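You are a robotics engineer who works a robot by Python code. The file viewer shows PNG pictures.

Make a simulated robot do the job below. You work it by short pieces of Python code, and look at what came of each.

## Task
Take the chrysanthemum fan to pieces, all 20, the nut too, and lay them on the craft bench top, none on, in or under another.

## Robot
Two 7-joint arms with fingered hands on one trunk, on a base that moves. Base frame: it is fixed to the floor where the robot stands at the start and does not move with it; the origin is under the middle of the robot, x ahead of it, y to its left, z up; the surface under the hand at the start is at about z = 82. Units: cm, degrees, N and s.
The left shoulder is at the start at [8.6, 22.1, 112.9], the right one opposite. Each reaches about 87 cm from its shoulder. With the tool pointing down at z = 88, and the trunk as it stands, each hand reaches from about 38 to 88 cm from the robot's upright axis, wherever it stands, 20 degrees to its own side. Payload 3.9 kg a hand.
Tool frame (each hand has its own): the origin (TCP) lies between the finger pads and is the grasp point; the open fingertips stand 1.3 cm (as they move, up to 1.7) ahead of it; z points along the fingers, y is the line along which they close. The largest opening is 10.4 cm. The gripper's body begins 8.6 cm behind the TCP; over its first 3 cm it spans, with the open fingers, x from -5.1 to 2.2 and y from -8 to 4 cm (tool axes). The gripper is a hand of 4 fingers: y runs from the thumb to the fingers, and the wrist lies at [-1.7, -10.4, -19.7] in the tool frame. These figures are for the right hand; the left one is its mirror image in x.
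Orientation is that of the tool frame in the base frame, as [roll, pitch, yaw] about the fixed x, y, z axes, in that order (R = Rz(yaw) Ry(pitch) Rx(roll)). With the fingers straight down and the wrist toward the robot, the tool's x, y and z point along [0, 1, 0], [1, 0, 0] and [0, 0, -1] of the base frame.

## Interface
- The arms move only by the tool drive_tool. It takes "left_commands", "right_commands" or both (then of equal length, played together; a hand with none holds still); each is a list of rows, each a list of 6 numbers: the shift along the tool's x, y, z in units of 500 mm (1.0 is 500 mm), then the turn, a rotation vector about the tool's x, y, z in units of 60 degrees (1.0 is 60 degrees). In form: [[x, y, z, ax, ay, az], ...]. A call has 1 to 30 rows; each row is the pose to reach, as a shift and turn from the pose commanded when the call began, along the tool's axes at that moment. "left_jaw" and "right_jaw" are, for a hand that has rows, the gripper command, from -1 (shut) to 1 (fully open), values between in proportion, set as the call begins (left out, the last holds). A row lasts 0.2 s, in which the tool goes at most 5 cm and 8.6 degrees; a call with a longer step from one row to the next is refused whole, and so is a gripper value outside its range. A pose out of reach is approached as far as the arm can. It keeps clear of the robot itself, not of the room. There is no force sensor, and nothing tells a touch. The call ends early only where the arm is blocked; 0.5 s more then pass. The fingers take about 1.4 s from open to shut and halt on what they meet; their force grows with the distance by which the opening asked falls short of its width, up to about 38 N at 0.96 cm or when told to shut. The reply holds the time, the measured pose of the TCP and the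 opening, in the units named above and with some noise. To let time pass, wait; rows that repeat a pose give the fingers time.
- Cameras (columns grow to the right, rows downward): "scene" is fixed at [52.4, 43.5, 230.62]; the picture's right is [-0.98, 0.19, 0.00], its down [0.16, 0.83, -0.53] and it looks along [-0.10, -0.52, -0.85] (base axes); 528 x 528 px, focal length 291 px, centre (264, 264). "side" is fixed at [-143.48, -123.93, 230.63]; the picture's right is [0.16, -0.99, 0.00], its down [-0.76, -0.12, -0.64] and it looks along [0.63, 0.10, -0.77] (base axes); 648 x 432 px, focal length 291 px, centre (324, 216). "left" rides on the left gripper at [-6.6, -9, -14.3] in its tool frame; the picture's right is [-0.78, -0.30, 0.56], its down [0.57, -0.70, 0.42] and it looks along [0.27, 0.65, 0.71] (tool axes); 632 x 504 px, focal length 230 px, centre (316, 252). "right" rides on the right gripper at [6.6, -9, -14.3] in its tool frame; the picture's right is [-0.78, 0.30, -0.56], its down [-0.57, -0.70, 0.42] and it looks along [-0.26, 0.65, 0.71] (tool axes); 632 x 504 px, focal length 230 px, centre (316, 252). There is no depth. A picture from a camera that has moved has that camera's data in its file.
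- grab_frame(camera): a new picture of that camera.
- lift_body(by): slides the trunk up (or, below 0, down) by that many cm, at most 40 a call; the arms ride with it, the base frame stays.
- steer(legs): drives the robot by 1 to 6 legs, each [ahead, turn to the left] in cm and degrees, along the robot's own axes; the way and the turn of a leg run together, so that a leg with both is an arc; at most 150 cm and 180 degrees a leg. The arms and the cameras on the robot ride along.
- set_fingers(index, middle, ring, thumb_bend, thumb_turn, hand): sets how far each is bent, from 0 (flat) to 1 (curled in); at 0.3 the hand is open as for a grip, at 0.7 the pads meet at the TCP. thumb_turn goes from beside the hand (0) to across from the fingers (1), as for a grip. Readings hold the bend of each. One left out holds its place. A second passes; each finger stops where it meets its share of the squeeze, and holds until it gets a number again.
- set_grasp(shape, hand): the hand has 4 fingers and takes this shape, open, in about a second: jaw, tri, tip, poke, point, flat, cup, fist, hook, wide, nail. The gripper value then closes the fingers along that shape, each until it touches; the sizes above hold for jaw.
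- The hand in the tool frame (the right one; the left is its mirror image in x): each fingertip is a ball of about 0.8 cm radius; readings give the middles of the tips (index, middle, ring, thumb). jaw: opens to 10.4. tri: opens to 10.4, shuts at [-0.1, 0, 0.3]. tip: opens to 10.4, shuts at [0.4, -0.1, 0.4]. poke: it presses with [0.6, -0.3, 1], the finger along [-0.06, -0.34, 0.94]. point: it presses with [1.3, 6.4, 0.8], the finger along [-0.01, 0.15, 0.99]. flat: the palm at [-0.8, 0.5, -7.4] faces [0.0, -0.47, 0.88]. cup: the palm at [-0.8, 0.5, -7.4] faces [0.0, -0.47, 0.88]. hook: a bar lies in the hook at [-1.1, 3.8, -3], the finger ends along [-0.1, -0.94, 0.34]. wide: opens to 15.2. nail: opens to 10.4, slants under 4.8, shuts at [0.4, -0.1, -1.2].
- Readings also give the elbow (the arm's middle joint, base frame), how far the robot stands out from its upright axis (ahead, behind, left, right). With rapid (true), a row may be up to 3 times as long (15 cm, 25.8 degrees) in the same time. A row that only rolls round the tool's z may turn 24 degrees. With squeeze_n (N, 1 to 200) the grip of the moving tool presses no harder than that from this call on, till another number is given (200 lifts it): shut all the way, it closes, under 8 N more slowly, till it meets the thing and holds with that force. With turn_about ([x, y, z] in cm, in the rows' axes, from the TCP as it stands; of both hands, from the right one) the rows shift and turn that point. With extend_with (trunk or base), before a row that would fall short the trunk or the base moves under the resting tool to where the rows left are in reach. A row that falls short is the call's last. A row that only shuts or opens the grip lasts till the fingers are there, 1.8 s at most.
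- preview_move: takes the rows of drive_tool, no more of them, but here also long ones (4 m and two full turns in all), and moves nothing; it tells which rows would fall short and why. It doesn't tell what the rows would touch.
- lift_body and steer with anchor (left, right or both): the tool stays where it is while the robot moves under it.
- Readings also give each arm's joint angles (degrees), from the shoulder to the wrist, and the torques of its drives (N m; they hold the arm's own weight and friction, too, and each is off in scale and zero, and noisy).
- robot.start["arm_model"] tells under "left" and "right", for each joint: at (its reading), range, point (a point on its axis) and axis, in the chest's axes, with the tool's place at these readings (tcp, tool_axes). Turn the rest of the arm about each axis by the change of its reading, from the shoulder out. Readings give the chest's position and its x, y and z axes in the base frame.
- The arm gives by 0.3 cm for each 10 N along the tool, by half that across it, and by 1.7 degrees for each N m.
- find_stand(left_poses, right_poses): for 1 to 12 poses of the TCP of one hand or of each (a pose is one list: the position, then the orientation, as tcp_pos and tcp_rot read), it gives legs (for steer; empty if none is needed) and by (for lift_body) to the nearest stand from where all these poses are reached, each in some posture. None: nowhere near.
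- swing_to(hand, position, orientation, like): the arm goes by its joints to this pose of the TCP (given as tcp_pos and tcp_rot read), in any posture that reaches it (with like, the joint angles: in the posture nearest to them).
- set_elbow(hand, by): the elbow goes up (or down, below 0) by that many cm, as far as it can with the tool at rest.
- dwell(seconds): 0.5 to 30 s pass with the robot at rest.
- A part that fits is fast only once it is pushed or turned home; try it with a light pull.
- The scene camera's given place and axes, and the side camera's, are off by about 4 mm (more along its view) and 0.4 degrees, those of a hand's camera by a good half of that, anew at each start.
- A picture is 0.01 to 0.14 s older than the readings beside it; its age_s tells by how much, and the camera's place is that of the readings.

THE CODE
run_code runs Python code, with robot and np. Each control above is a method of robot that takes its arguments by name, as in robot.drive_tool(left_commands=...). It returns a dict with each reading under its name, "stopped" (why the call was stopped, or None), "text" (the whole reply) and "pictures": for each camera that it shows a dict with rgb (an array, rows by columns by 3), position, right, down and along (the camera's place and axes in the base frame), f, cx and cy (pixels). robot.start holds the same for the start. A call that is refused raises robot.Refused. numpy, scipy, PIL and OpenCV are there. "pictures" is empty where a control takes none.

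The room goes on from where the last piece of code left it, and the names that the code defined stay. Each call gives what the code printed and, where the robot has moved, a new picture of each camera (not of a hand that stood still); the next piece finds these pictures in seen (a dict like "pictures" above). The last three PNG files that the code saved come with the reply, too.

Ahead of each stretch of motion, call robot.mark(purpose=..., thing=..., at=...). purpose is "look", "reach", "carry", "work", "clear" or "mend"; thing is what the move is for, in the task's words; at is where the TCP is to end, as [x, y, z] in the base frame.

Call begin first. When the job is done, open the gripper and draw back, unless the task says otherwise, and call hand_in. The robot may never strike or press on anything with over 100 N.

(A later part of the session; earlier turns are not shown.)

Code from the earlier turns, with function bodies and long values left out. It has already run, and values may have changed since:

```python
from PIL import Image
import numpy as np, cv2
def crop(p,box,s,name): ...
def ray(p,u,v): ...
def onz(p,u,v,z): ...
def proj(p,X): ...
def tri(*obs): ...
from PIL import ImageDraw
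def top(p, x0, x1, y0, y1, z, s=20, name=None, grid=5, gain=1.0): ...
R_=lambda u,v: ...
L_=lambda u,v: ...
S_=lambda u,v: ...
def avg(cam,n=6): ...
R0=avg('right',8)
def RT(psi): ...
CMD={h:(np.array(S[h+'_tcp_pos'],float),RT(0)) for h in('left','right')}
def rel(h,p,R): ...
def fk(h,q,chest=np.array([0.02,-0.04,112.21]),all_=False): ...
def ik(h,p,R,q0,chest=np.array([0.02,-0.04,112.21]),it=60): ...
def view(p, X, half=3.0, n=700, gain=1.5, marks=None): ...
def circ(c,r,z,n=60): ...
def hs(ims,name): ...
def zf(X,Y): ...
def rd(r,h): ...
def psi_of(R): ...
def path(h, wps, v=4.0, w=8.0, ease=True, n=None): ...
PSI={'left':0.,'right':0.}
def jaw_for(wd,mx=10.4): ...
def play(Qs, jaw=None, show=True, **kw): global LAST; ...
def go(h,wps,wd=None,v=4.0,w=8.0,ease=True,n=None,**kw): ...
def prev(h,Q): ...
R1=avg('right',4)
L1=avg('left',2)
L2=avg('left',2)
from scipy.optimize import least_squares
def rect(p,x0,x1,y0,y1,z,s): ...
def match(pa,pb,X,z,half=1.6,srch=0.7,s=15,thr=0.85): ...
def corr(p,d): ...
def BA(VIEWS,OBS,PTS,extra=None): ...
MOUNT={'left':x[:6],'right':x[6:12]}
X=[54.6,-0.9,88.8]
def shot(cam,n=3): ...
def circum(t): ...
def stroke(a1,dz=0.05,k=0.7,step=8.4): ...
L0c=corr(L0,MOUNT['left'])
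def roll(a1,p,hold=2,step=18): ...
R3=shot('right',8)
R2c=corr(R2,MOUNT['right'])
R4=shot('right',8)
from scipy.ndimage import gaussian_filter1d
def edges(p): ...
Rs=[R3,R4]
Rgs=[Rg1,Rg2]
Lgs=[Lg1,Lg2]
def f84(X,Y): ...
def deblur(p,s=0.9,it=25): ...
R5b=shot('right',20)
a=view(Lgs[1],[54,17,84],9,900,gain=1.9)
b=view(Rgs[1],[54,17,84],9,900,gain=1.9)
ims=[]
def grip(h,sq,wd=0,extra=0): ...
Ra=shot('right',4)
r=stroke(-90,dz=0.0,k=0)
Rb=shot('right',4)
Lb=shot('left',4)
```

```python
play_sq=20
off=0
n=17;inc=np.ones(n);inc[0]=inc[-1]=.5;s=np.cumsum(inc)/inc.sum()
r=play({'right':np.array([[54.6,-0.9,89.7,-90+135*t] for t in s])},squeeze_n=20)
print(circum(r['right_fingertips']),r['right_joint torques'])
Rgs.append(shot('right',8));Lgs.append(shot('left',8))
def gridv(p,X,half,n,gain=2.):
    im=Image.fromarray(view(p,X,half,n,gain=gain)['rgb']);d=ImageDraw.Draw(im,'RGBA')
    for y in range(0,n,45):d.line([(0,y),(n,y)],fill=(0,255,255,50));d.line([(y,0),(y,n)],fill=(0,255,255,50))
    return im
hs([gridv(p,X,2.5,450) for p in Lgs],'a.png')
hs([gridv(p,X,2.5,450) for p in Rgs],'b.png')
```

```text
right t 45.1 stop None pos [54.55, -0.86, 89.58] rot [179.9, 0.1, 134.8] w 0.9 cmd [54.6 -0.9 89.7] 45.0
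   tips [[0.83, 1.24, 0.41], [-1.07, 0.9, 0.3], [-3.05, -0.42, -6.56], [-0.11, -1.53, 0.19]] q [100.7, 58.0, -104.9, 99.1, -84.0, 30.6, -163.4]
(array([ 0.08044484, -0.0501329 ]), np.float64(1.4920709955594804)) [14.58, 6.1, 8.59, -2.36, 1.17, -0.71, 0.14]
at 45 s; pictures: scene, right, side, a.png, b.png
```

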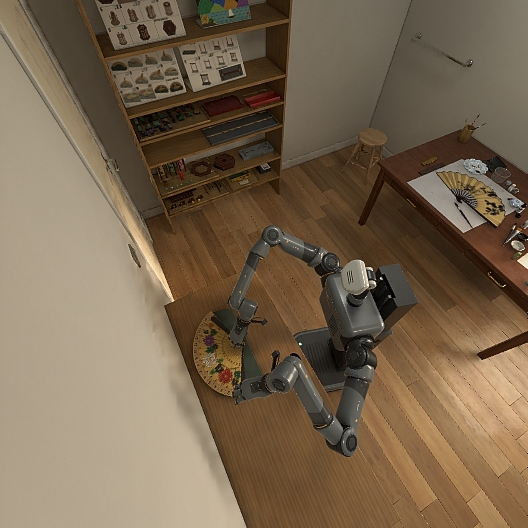

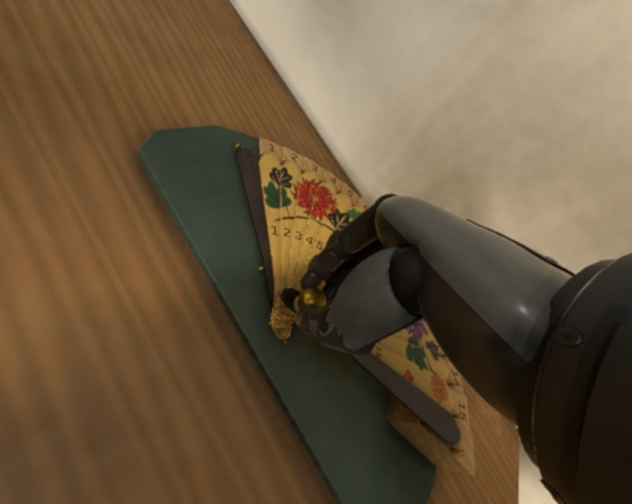

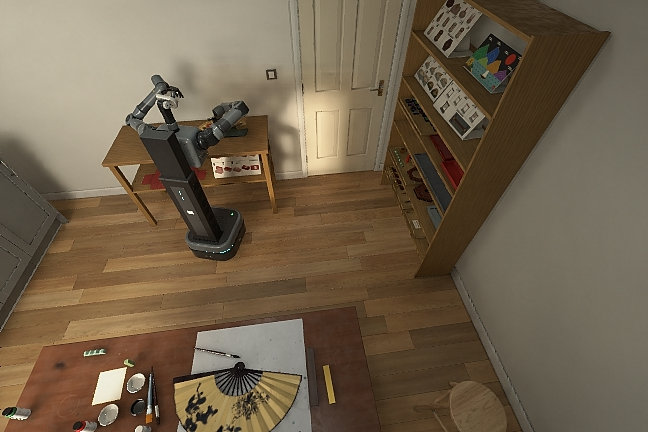

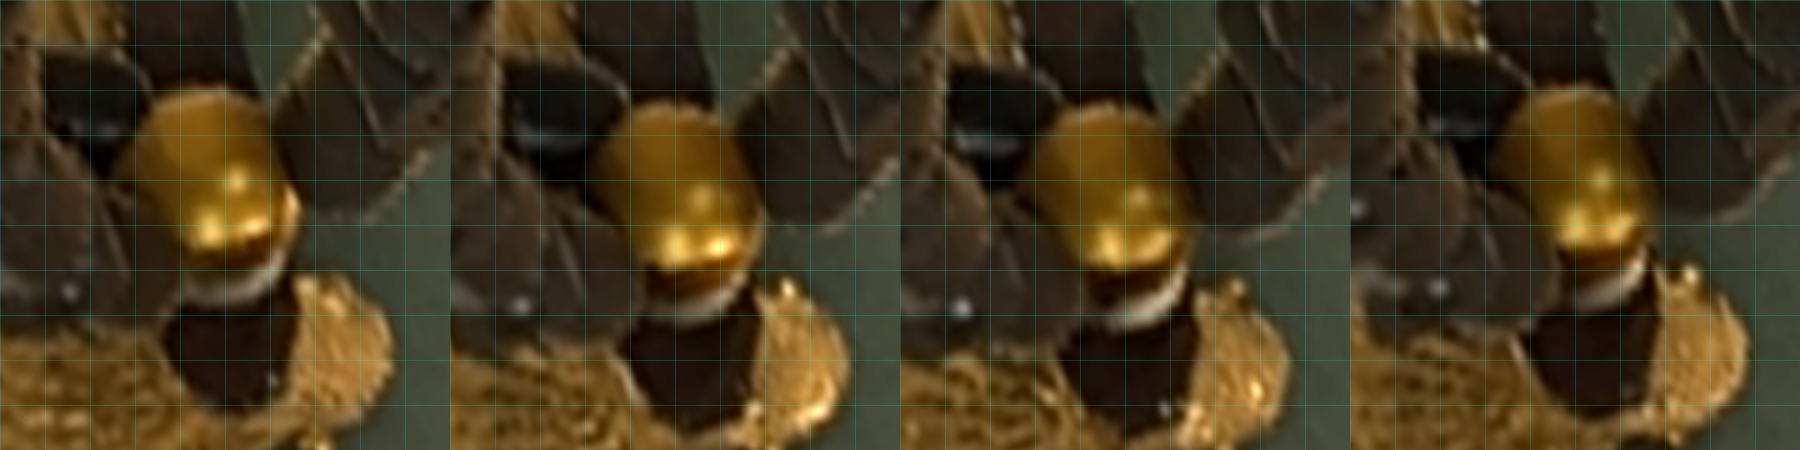

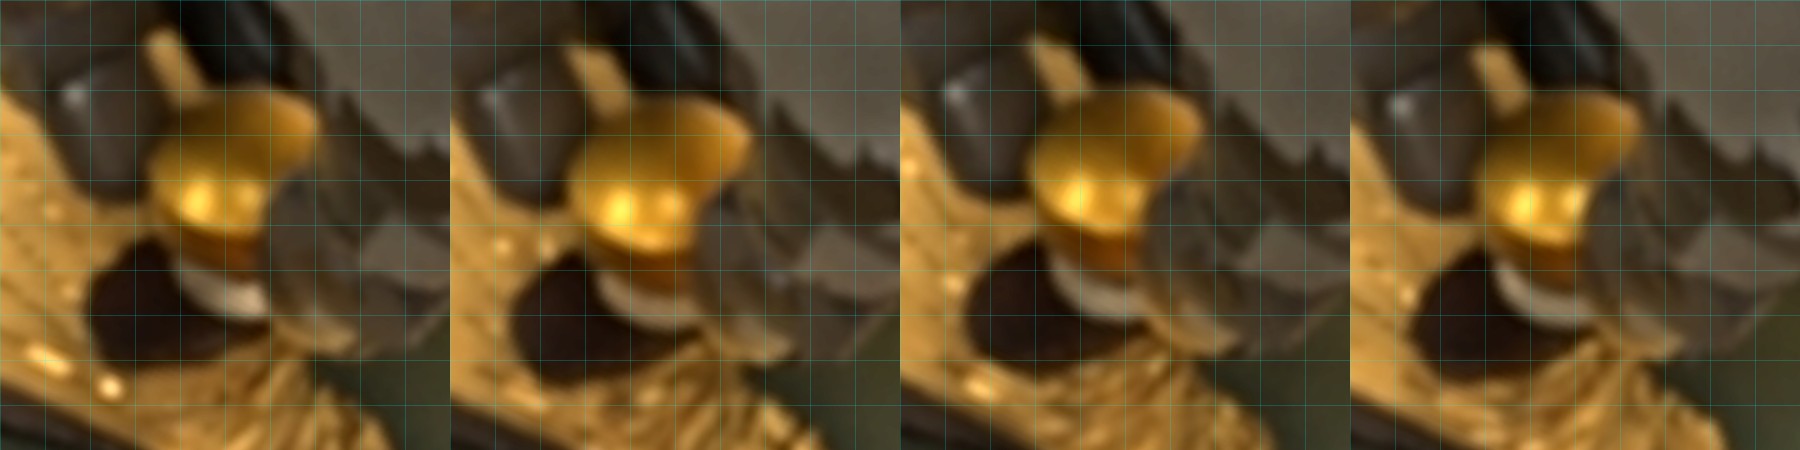

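```python
def reg(a,b,box,s=30):
    x0,y0,x1,y1=box
    A=cv2.GaussianBlur(np.sqrt(a.astype(np.float32)),(0,0),4);B=cv2.GaussianBlur(np.sqrt(b.astype(np.float32)),(0,0),4)
    B=cv2.copyMakeBorder(B,s,s,s,s,cv2.BORDER_REPLICATE)
    c=cv2.matchTemplate(B[y0:y1+2*s,x0:x1+2*s],A[y0:y1,x0:x1],cv2.TM_CCOEFF_NORMED)
    i,j=np.unravel_index(c.argmax(),c.shape);sub=lambda l,m_,r:0.5*(l-r)/(l-2*m_+r)
    return np.array([j-s+sub(*c[i,j-1:j+2]),i-s+sub(*c[i-1:i+2,j])]).round(1),round(float(c.max()),2)
VL=[view(p,X,2.5,450,gain=1.) for p in Lgs];VR=[view(p,X,2.5,450,gain=1.) for p in Rgs]
boxes={'nuttop':((175,70,245,130),(200,70,300,125)),'rim':((190,205,270,275),(170,190,250,265)),'washer':((200,272,275,320),(180,262,255,330)),'tail':((160,340,305,430),(75,290,190,385))}
for k in(1,2,3):
    D={}
    for nm,(bl,br) in boxes.items():
        dl,cl=reg(VL[0]['rgb'],VL[k]['rgb'],bl);dr,cr=reg(VR[0]['rgb'],VR[k]['rgb'],br)
        A=np.array([VL[0]['right'],VL[0]['down'],VR[0]['right'],VR[0]['down']]);d,res,_,_=np.linalg.lstsq(A,np.r_[dl,dr]/90,rcond=None)
        print(k,nm,dl,dr,cl,cr,'->',d.round(3),np.sqrt(res).round(3))
```

```text
1 nuttop [13.2 15.3] [-20.  11.] 0.98 0.98 -> [-0.274  0.177  0.146] [0.015]
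1 rim [14.6 20. ] [-26.5  16.5] 0.94 0.98 -> [-0.33   0.23   0.133] [0.042]
Traceback (most recent call last):
  File "code25", line 14, in <module>
    dl,cl=reg(VL[0]['rgb'],VL[k]['rgb'],bl);dr,cr=reg(VR[0]['rgb'],VR[k]['rgb'],br)
                                                  ~~~^^^^^^^^^^^^^^^^^^^^^^^^^^^^^^
  File "code25", line 8, in reg
    return np.array([j-s+sub(*c[i,j-1:j+2]),i-s+sub(*c[i-1:i+2,j])]).round(1),round(float(c.max()),2)
                         ~~~^^^^^^^^^^^^^^^
TypeError: reg.<locals>.<lambda>() missing 3 required positional arguments: 'l', 'm_', and 'r'
at 45 s; pictures: none, as the robot has not moved
```

```python
for k in(1,2,3):
    D={}
    for nm,(bl,br) in boxes.items():
      try:
        dl,cl=reg(VL[0]['rgb'],VL[k]['rgb'],bl,45);dr,cr=reg(VR[0]['rgb'],VR[k]['rgb'],br,45)
        A=np.array([VL[0]['right'],VL[0]['down'],VR[0]['right'],VR[0]['down']]);d,res,_,_=np.linalg.lstsq(A,np.r_[dl,dr]/90,rcond=None)
        print(k,nm,dl,dr,cl,cr,'->',d.round(3),np.sqrt(res).round(3))
      except Exception as e: print(k,nm,'fail')
```

```text
1 nuttop [13.2 15.3] [-20.  11.] 0.98 0.98 -> [-0.274  0.177  0.146] [0.015]
1 rim [14.6 20. ] [-26.5  16.5] 0.94 0.98 -> [-0.33   0.23   0.133] [0.042]
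1 washer [ 8.9 19.2] [-33.5   9.8] 0.97 0.95 -> [-0.305  0.306  0.225] [0.057]
1 tail [14.1 16.3] [-25.3  14.5] 0.93 0.97 -> [-0.318  0.214  0.167] [0.052]
2 nuttop [-0.5 16.2] [-13.5  -1. ] 0.98 0.97 -> [-0.071  0.166  0.028] [0.057]
2 rim [-0.5 20.9] [-20.6  -1.4] 0.95 0.99 -> [-0.113  0.241  0.075] [0.06]
2 washer [-1.6 24. ] [-26.7   1.8] 0.95 0.96 -> [-0.137  0.293  0.066] [0.03]
2 tail [-0.6 23.6] [-20.8   1.5] 0.94 0.93 -> [-0.113  0.243  0.019] [0.06]
3 nuttop [13.4 -2.5] [-24.7   3. ] 0.99 0.98 -> [-0.309  0.18   0.443] [0.117]
3 rim [15.   1.2] [-24.3   8. ] 0.94 0.98 -> [-0.326  0.174  0.369] [0.114]
3 washer [12.4  5.2] [-33.6   7.8] 0.95 0.93 -> [-0.351  0.265  0.411] [0.136]
3 tail [11.6  3.6] [-23.6  12. ] 0.95 0.96 -> [-0.282  0.167  0.248] [0.128]
at 45 s; pictures: none, as the robot has not moved
```

```python
r=grip('right',20,wd=3.6)
L6=shot('left',12);R6=shot('right',12)
hs([gridv(L0c,X,2.5,600),gridv(L6,X,2.5,600),gridv(R6,X,2.5,600)],'a.png')
v0=view(L0c,X,2.5,450,gain=1.);v1=view(L6,X,2.5,450,gain=1.)
for nm,b in {'nut':(120,80,330,275),'nuttop':(150,80,300,140),'rim':(170,230,290,290),'washer':(160,290,300,345),'tail':(170,350,320,445)}.items():
    print(nm,reg(v0['rgb'],v1['rgb'],b,45))
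print(L0c['position'],L6['position'])
```

```text
right t 46.5 stop None pos [54.52, -0.85, 89.58] rot [-180.0, 0.1, 134.8] w 3.74 cmd [54.6 -0.9 89.7] 45.0
   tips [[0.98, 2.61, 0.27], [-1.12, 2.69, 0.28], [-2.99, -0.72, -5.51], [-0.06, -2.68, 0.17]] q [100.7, 58.0, -104.9, 99.2, -84.0, 30.6, -163.3]
nut (array([ -5.6, -16.3]), 0.83)
nuttop (array([ -3. , -17.6]), 0.97)
rim (array([ -4.1, -16.5]), 0.9)
washer (array([  1.2, -10.1]), 0.97)
tail (array([  1.8, -10.5]), 0.95)
[ 43.50125226  18.5231538  127.97064831] [ 43.5411314   18.32289149 127.90058415]
at 47 s; pictures: scene, right, side, a.png
```

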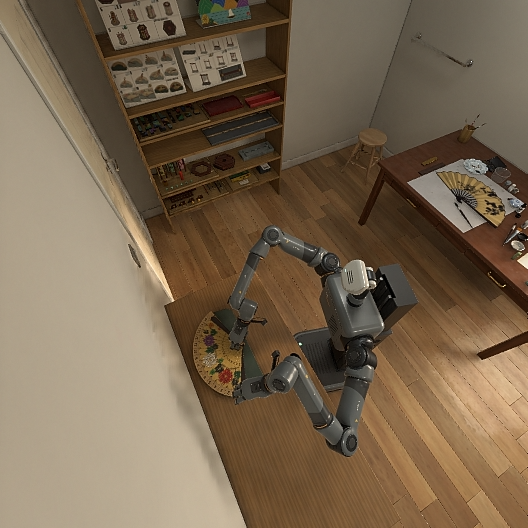

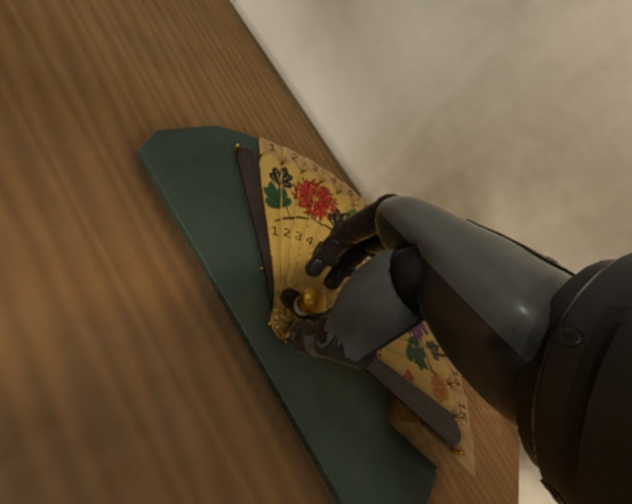

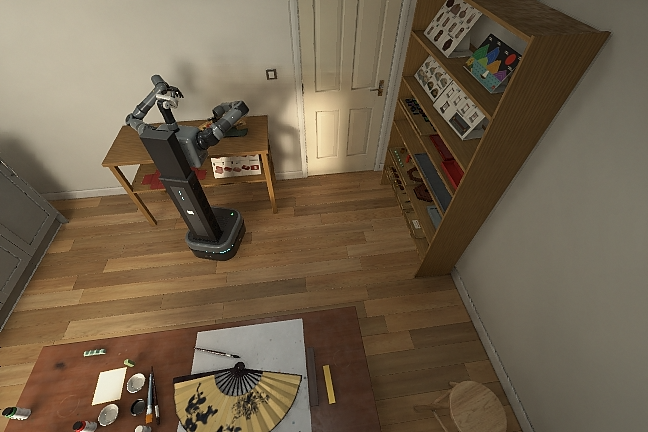

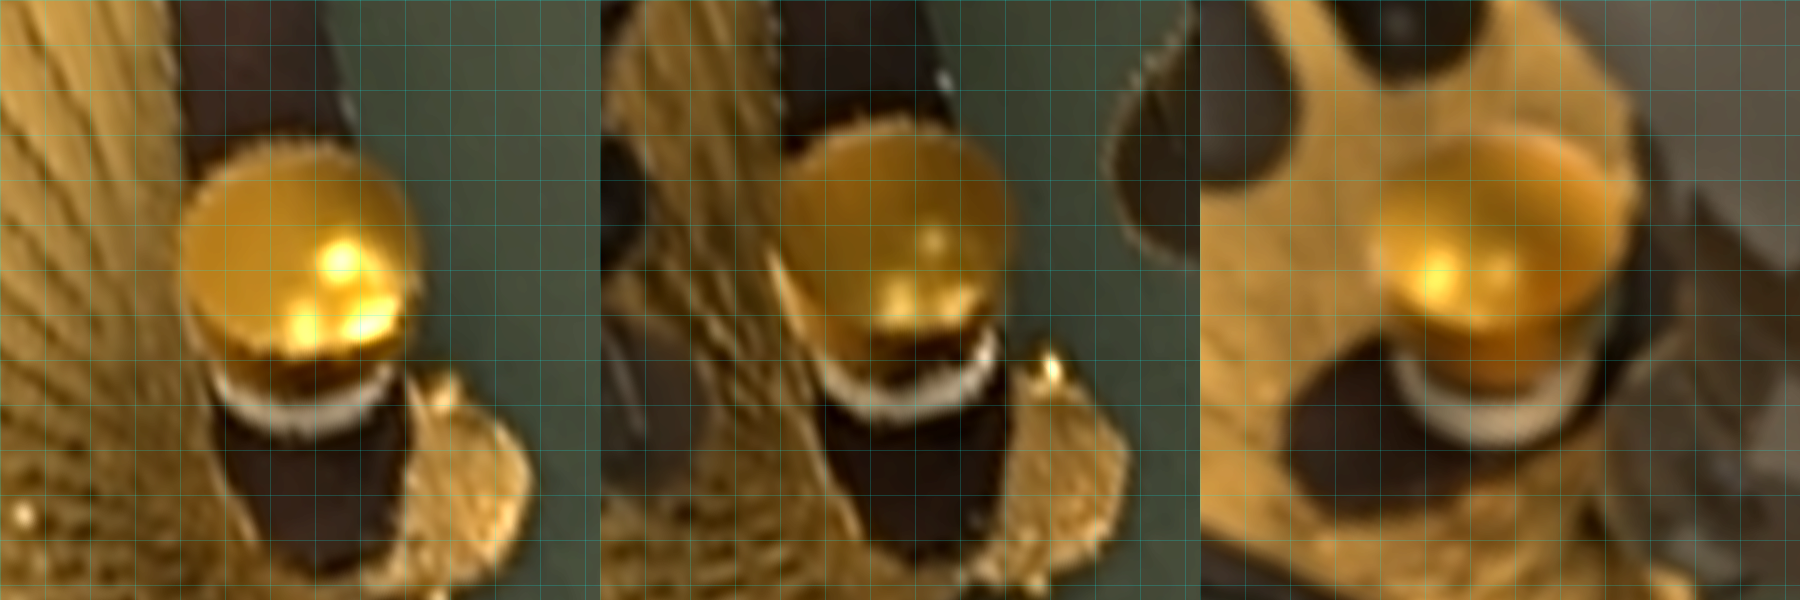

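```python
r=play({'right':roll(-135,[54.6,-0.9,89.7],hold=0)})
R7=shot('right',12);Rs.append(R7)
hs([gridv(p,X,2.0,450) for p in Rs],'a.png')
V=[view(p,X,2.0,450,gain=1.) for p in Rs]
for k in(1,2,3):
    print(k,[(nm,reg(V[0]['rgb'],V[k]['rgb'],b,45)) for nm,b in {'nutTL':(90,55,220,180),'rim':(130,220,300,285),'washer':(120,325,310,385)}.items()])
```

```text
right t 49.2 stop None pos [54.62, -0.93, 89.73] rot [-179.9, 0.1, -45.2] w 3.75 cmd [54.6 -0.9 89.7] -135.0
   tips [[0.98, 2.61, 0.27], [-1.12, 2.69, 0.28], [-3.0, -0.74, -5.41], [0.04, -2.64, 0.22]] q [98.3, 14.6, -103.2, 40.8, -64.1, 112.9, -4.9]
1 [('nutTL', (array([17.8, -1.8]), 0.94)), ('rim', (array([19.6, -4. ]), 0.98)), ('washer', (array([17.7, -4.6]), 0.98))]
2 [('nutTL', (array([18.8,  8.8]), 0.97)), ('rim', (array([20.,  6.]), 0.98)), ('washer', (array([18.6,  9.4]), 0.98))]
3 [('nutTL', (array([12.2, -0.6]), 0.98)), ('rim', (array([11.8, -4. ]), 0.99)), ('washer', (array([13.4, -1.3]), 0.98))]
at 49 s; pictures: scene, right, side, a.png
```

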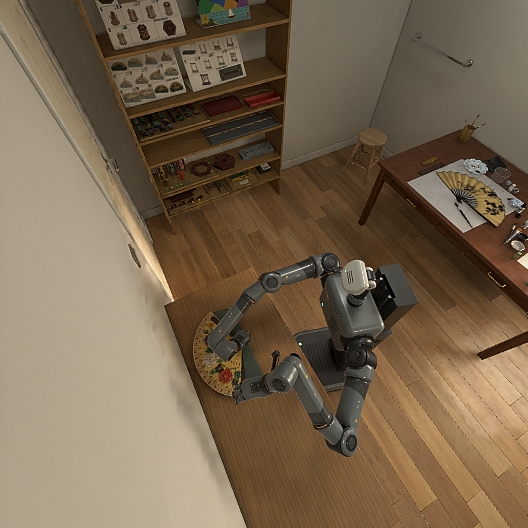

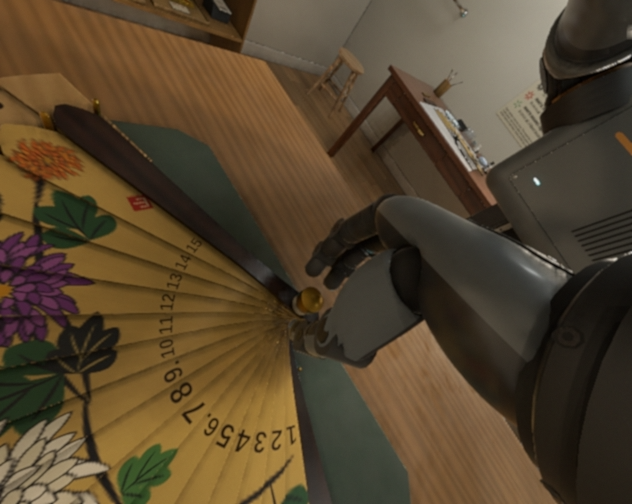

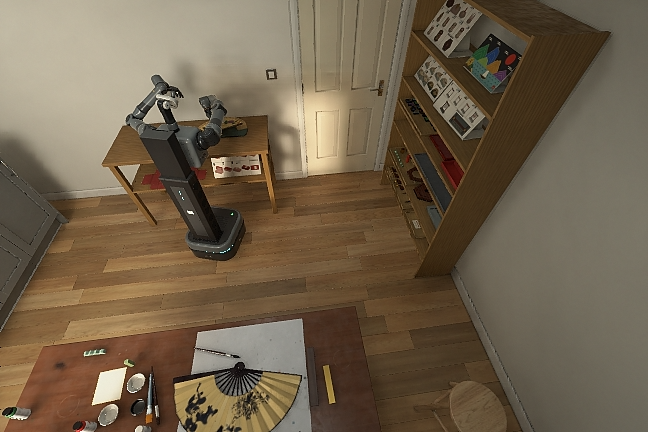

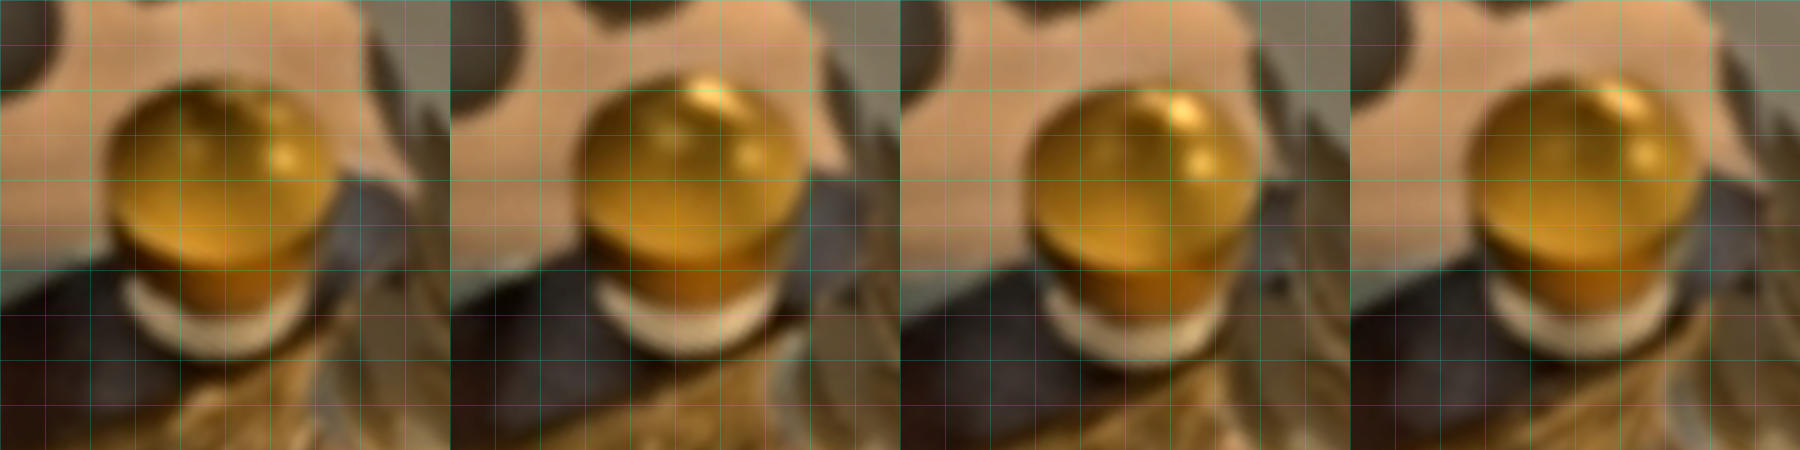

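```python
from scipy.ndimage import map_coordinates
def fit_arc(p,c,r,sign,chan,span=50,w=0.28):
    # edge points of a horizontal circle on the side facing the camera
    az=np.arctan2(*(np.array(p['position'])[:2]-c[:2])[::-1]);out=[]
    img=chan(p['rgb'].astype(float))
    for a in az+np.radians(np.linspace(-span,span,21)):
        t=np.linspace(-w,w,57);e=np.array([np.cos(a),np.sin(a),0])
        vals=0
        for da in(-.06,0,.06):
            e2=np.array([np.cos(a+da),np.sin(a+da),0]);uv=proj(p,c+np.outer(r+t,e2));vals=vals+map_coordinates(img,[uv[:,1]-.5,uv[:,0]-.5],order=3)
        g=sign*gaussian_filter1d(vals,4,order=1,mode='nearest');i=g.argmax()
        if 3<i<53: out.append(proj(p,c+(r+t[i])*e))
    return np.array(out)
def fit_circle(ps,c0,r,sign,chan):
    c=np.array(c0,float)
    for it in range(4):
        E=[fit_arc(p,c,r,sign,chan) for p in ps]
        def f(x):
            return np.concatenate([[np.linalg.norm(onz(p,u,v,x[2])[:2]-x[:2])-r for u,v in e] for p,e in zip(ps,E)])
        s=least_squares(f,c,loss='soft_l1',f_scale=0.02);c=s.x
    return c,np.std(s.fun)
G=lambda im:im[...,1];B_=lambda im:im[...,2]
for nm,ps in {'start':[L0c,R2c],'start3':[L0c,R2c,corr(R0,MOUNT['right'])],'now':[L6,R7],'now3':[L6,R7,R6],'nowR':[R7,R6]}.items():
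    a,sa=fit_circle(ps,[54.6,-0.88,89.6],1.0,-1,G);b,sb=fit_circle(ps,[54.6,-0.88,88.1],0.88,-1,B_)
    print(nm,a.round(3),b.round(3),'diff',(a-b).round(3),round(sa,3),round(sb,3))
```

```text
start [54.623 -0.971 89.526] [54.631 -0.976 87.954] diff [-0.009  0.005  1.572] 0.011 0.009
start3 [54.623 -0.97  89.527] [54.627 -0.983 87.945] diff [-0.004  0.012  1.583] 0.034 0.012
now [54.737 -0.859 89.894] [54.711 -0.886 88.223] diff [0.026 0.028 1.671] 0.076 0.056
now3 [54.658 -0.9   89.771] [54.619 -0.982 88.088] diff [0.039 0.082 1.683] 0.084 0.082
nowR [54.636 -0.867 89.746] [54.574 -0.839 87.989] diff [ 0.062 -0.029  1.756] 0.015 0.014
at 49 s; pictures: none, as the robot has not moved
```

```python
def unscrew(z,lift=0.35,a1=46,step=11.5):
    grip('right',14)
    p=CMD['right'][0].copy();a0=PSI['right']
    n=int(np.ceil((a1-a0)/step))+1;inc=np.ones(n);inc[0]=inc[-1]=.5;s=np.cumsum(inc)/inc.sum()
    Q=[np.r_[p,a0+(a1-a0)*t] for t in s]+[np.r_[p[:2],z+lift,a1]]
    r=play({'right':np.array(Q)})
    R_=shot('right',8);L_=shot('left',8)
    Rgs.append(R_);Lgs.append(L_)
    hs([gridv(Lgs[-2],X,2.8,450),gridv(L_,X,2.8,450),gridv(Rgs[-2],X,2.8,450),gridv(R_,X,2.8,450)],'a.png')
unscrew(89.75)
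```

```text
right t 51.3 stop None pos [54.48, -0.82, 89.67] rot [-179.8, 0.1, -44.9] w 1.23 cmd [54.6 -0.9 89.7] -135.0
   tips [[0.88, 1.4, 0.4], [-1.04, 1.03, 0.27], [-2.96, -0.76, -5.95], [0.06, -1.41, 0.22]] q [98.3, 14.6, -103.3, 40.9, -64.3, 112.8, -5.1]
right t 55.3 stop None pos [54.51, -1.0, 89.91] rot [-179.9, 0.1, 135.9] w 1.19 cmd [54.6 -0.9 90.1] 46.0
   tips [[0.85, 1.33, 0.28], [-1.04, 1.03, 0.27], [-2.98, -0.52, -6.37], [0.06, -1.41, 0.22]] q [99.9, 58.5, -103.9, 99.0, -82.5, 31.1, -166.4]
at 55 s; pictures: scene, right, side, a.png
```

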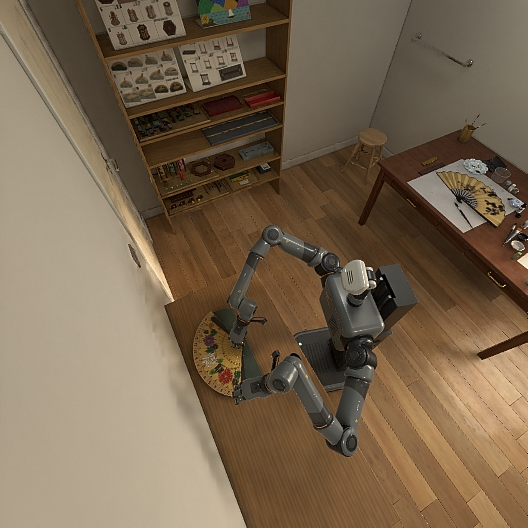

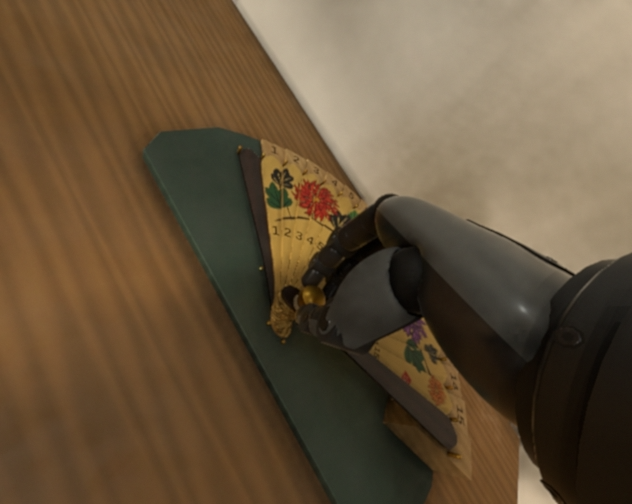

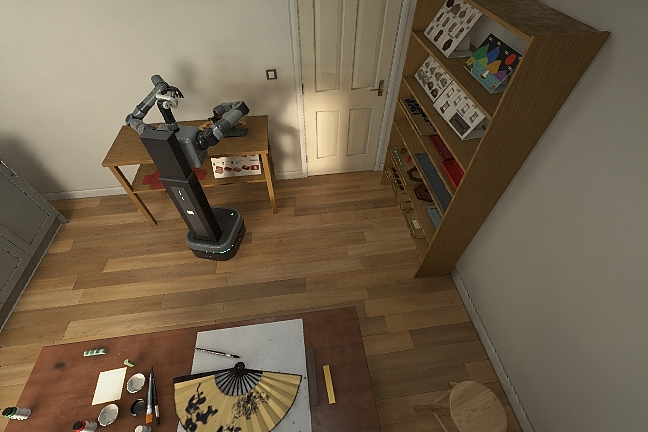

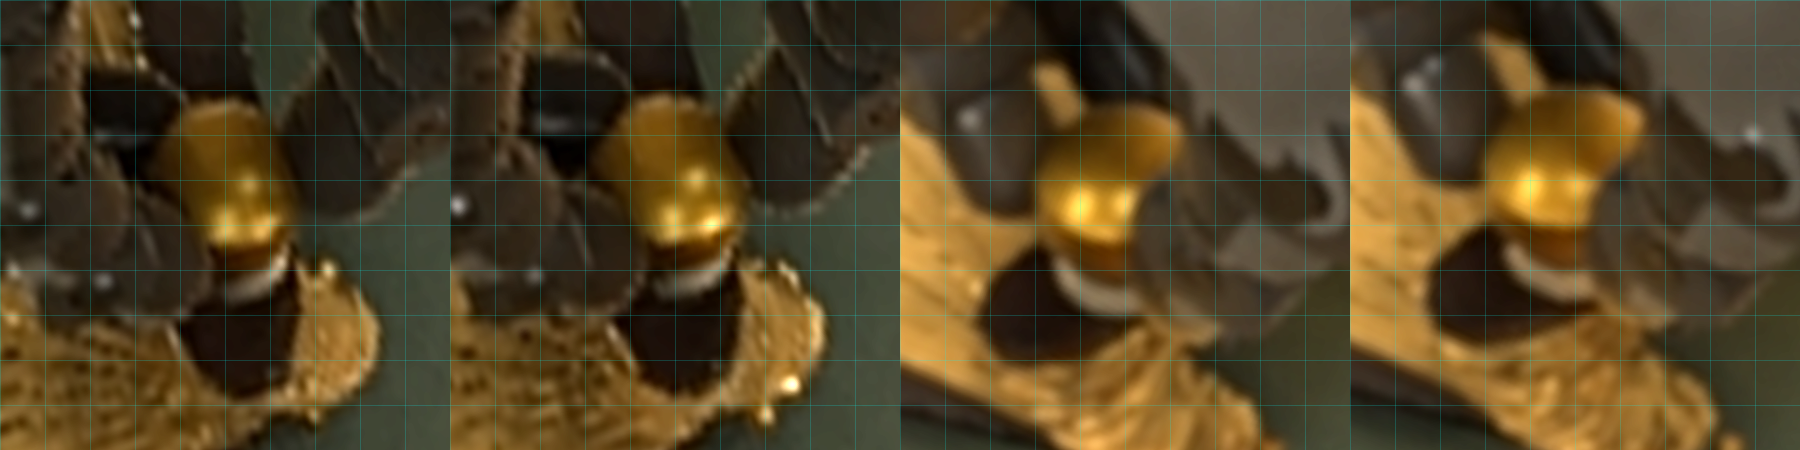

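```python
r=play({'right':roll(-146,[54.6,-0.9,89.8],hold=2,step=21)},{'right':jaw_for(3.6)})
R8=shot('right',8)
grip('right',14)
def turn(a1=46,step=11.5,lift=0):
    p=CMD['right'][0].copy();a0=PSI['right']
    n=int(np.ceil((a1-a0)/step))+1;inc=np.ones(n);inc[0]=inc[-1]=.5;s=np.cumsum(inc)/inc.sum()
    Q=[np.r_[p,a0+(a1-a0)*t] for t in s]+([np.r_[p[:2],p[2]+lift,a1]] if lift else [])
    return play({'right':np.array(Q)})
turn(lift=0.35)
R_=shot('right',8);L_=shot('left',8);Rgs.append(R_);Lgs.append(L_)
hs([gridv(Lgs[-2],X,2.8,450),gridv(L_,X,2.8,450),gridv(Rgs[-2],X,2.8,450),gridv(R_,X,2.8,450)],'a.png')
```

```text
right t 58.3 stop None pos [54.61, -0.86, 89.83] rot [179.9, 0.2, -56.1] w 3.72 cmd [54.6 -0.9 89.8] -146.0
   tips [[0.88, 2.64, 0.39], [-1.1, 2.62, 0.41], [-3.03, -0.68, -5.42], [-0.03, -2.7, 0.34]] q [96.5, 14.0, -102.7, 36.4, -59.9, 114.0, 3.0]
right t 60.0 stop None pos [54.72, -0.75, 89.75] rot [180.0, 0.1, -55.8] w 1.52 cmd [54.6 -0.9 89.8] -146.0
   tips [[0.89, 1.2, 0.29], [-1.13, 1.06, 0.27], [-3.07, -0.7, -5.72], [0.05, -1.59, 0.26]] q [96.5, 14.1, -102.8, 36.7, -60.0, 113.9, 2.9]
right t 64.2 stop None pos [54.61, -0.81, 90.15] rot [-180.0, 0.2, 136.2] w 1.21 cmd [54.6  -0.9  90.15] 46.0
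   tips [[0.89, 1.2, 0.29], [-1.12, 0.98, 0.43], [-2.93, -0.49, -6.39], [-0.16, -1.53, 0.19]] q [99.7, 58.5, -103.6, 99.0, -82.7, 31.4, -166.3]
at 64 s; pictures: scene, side, a.png
```

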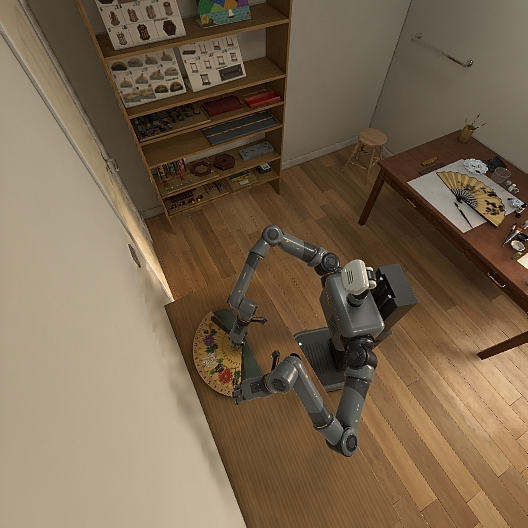

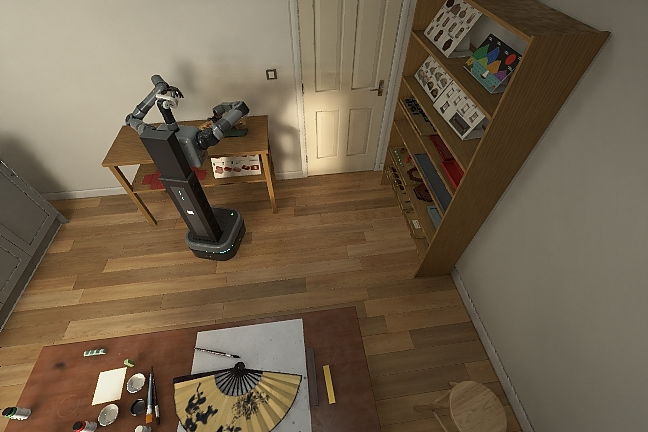

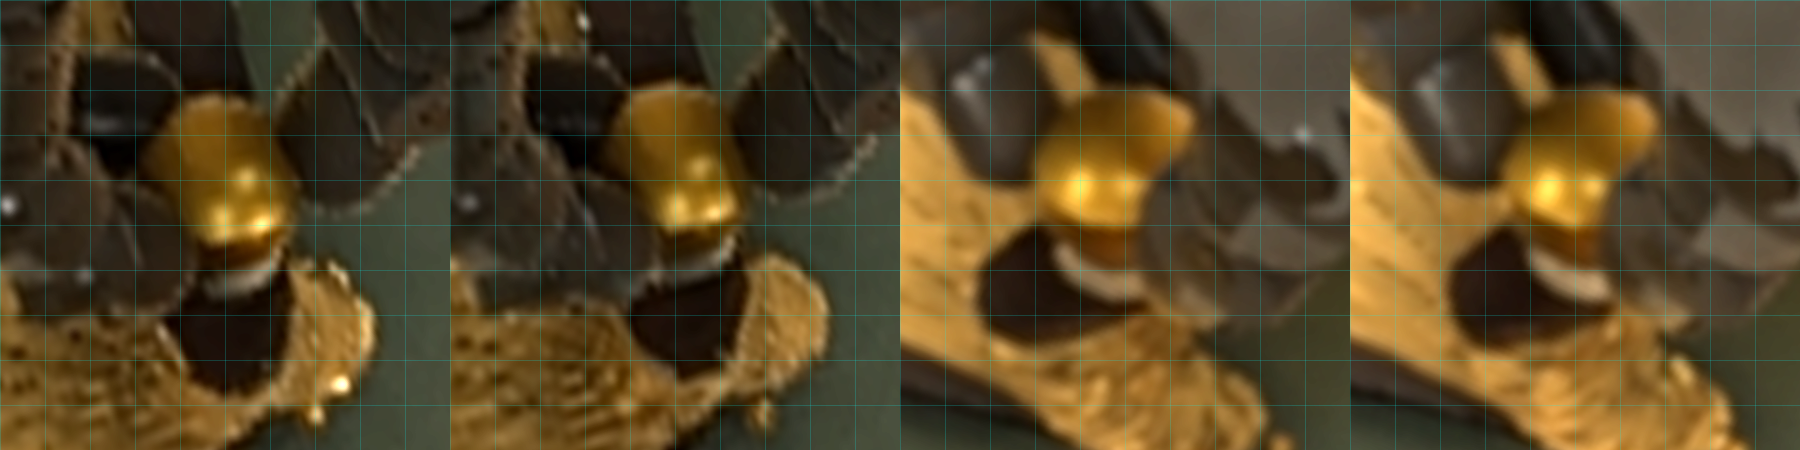

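```python
r=play({'right':np.array([[54.6,-0.9,89.75,46]]*4)},{'right':jaw_for(3.6)})
R9=shot('right',12);L9=shot('left',12)
r=play({'right':roll(-135,[54.6,-0.9,89.75],hold=0,step=21)})
R10=shot('right',12)
for nm,ps in {'2turns':[R7,R6],'3turns':[R10,R9]}.items():
    a,sa=fit_circle(ps,[54.6,-0.88,89.7],1.0,-1,G);b,sb=fit_circle(ps,[54.6,-0.88,88.0],0.88,-1,B_)
    print(nm,a.round(3),b.round(3),'diff',(a-b).round(3),round(sa,3),round(sb,3))
hs([gridv(p,X,2.0,450) for p in (R6,R9,R7,R10)],'a.png')
hs([gridv(p,X,2.5,600) for p in (L0c,L6,L9)],'b.png')
```

```text
right t 65.5 stop None pos [54.6, -0.94, 89.75] rot [-180.0, 0.1, 136.0] w 3.32 cmd [54.6  -0.9  89.75] 46.0
   tips [[0.91, 2.5, 0.4], [-1.13, 2.58, 0.44], [-3.02, -0.76, -5.57], [-0.16, -2.65, 0.33]] q [99.4, 58.3, -103.7, 98.8, -83.0, 31.1, -166.1]
right t 68.0 stop None pos [54.52, -0.8, 89.81] rot [-180.0, 0.1, -45.0] w 3.44 cmd [54.6  -0.9  89.75] -135.0
   tips [[0.91, 2.5, 0.4], [-1.13, 2.58, 0.44], [-2.96, -0.58, -5.36], [-0.16, -2.65, 0.33]] q [98.0, 14.5, -102.9, 40.8, -64.6, 113.2, -4.9]
2turns [54.637 -0.867 89.746] [54.575 -0.838 87.99 ] diff [ 0.062 -0.03   1.756] 0.016 0.013
3turns [54.589 -0.973 89.863] [54.571 -0.963 88.041] diff [ 0.018 -0.011  1.823] 0.042 0.048
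at 68 s; pictures: scene, right, side, a.png, b.png
```

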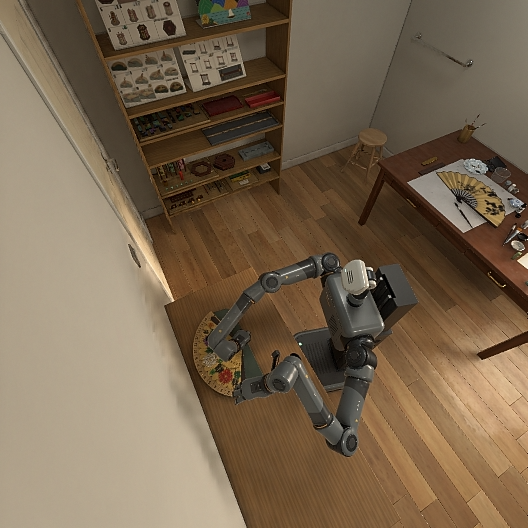

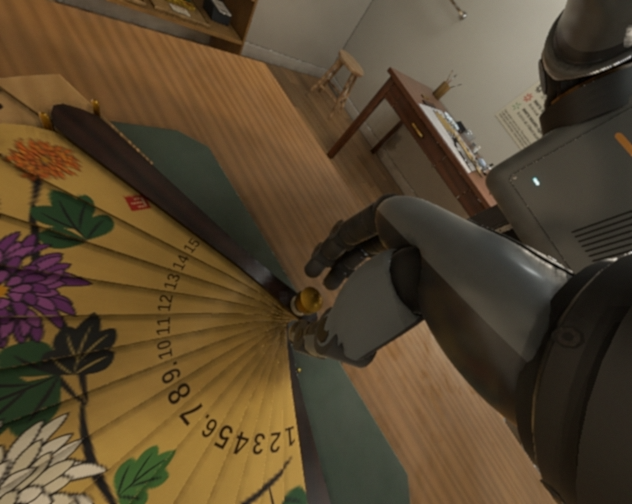

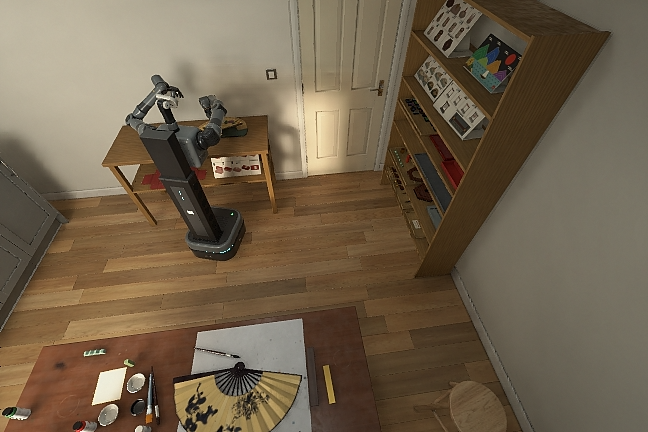

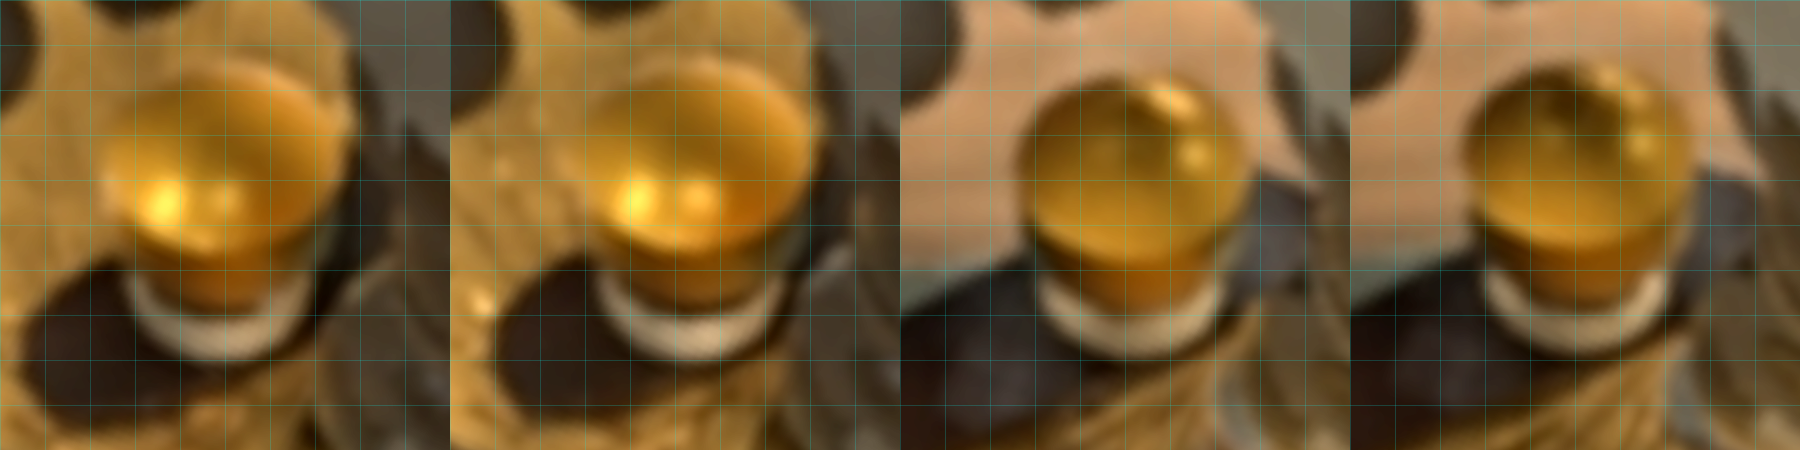

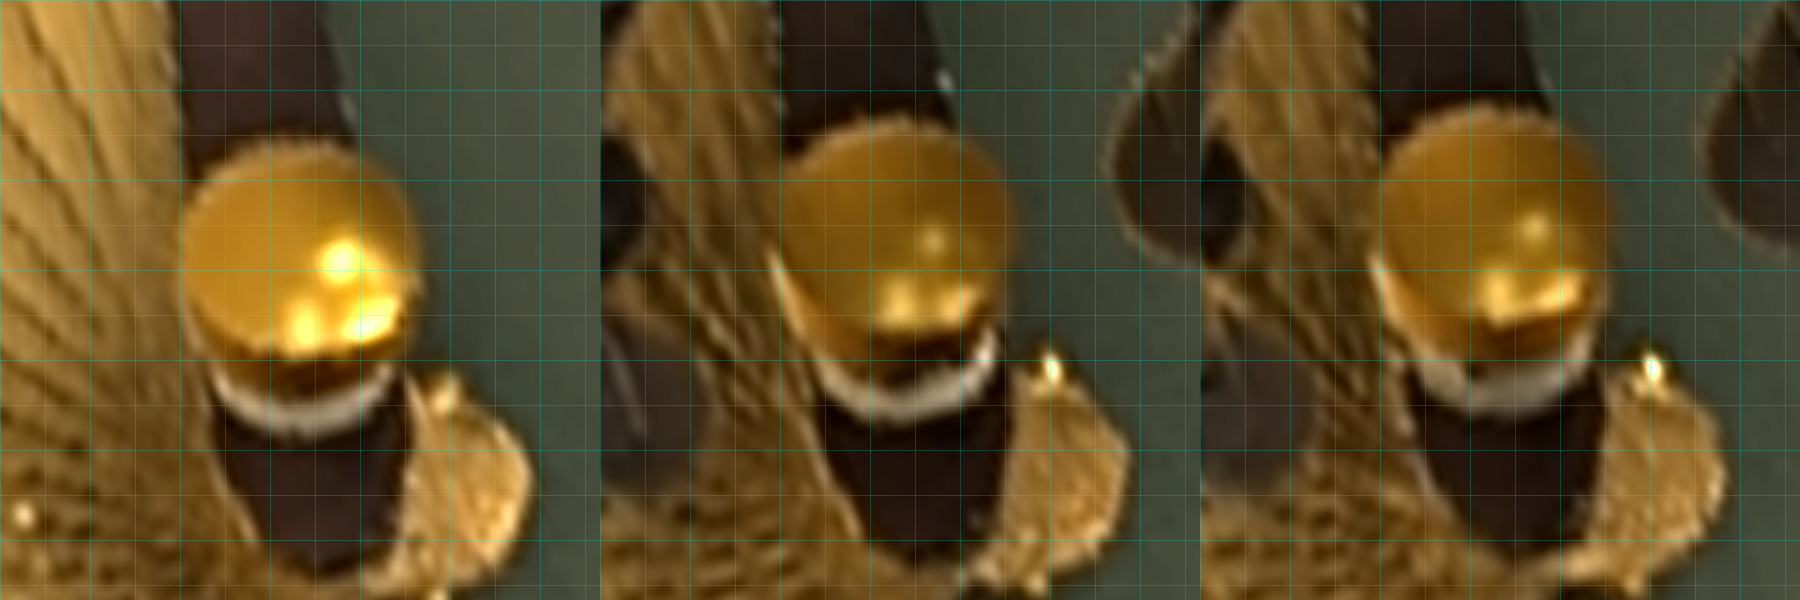

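```python
def check():
    R_=shot('right',6);L_=shot('left',6);Rgs.append(R_);Lgs.append(L_)
    hs([gridv(Lgs[-2],X,2.8,450),gridv(L_,X,2.8,450),gridv(Rgs[-2],X,2.8,450),gridv(R_,X,2.8,450)],'a.png')
grip('right',14);turn(lift=0.4);check()
```

```text
right t 69.3 stop None pos [54.55, -0.81, 89.8] rot [180.0, 0.1, -44.8] w 1.24 cmd [54.6  -0.9  89.75] -135.0
   tips [[0.78, 1.39, 0.38], [-1.09, 0.83, 0.55], [-2.96, -0.58, -5.36], [0.02, -1.98, 0.32]] q [98.1, 14.5, -103.0, 40.8, -64.7, 113.1, -5.2]
right t 73.3 stop None pos [54.64, -0.94, 90.05] rot [-180.0, -0.1, 136.3] w 0.94 cmd [54.6  -0.9  90.15] 46.0
   tips [[0.8, 1.14, 0.38], [-1.09, 0.59, 0.33], [-2.94, -0.46, -6.35], [0.01, -1.58, 0.26]] q [99.0, 58.8, -102.9, 98.9, -82.3, 31.6, -167.3]
at 73 s; pictures: scene, right, side, a.png
```

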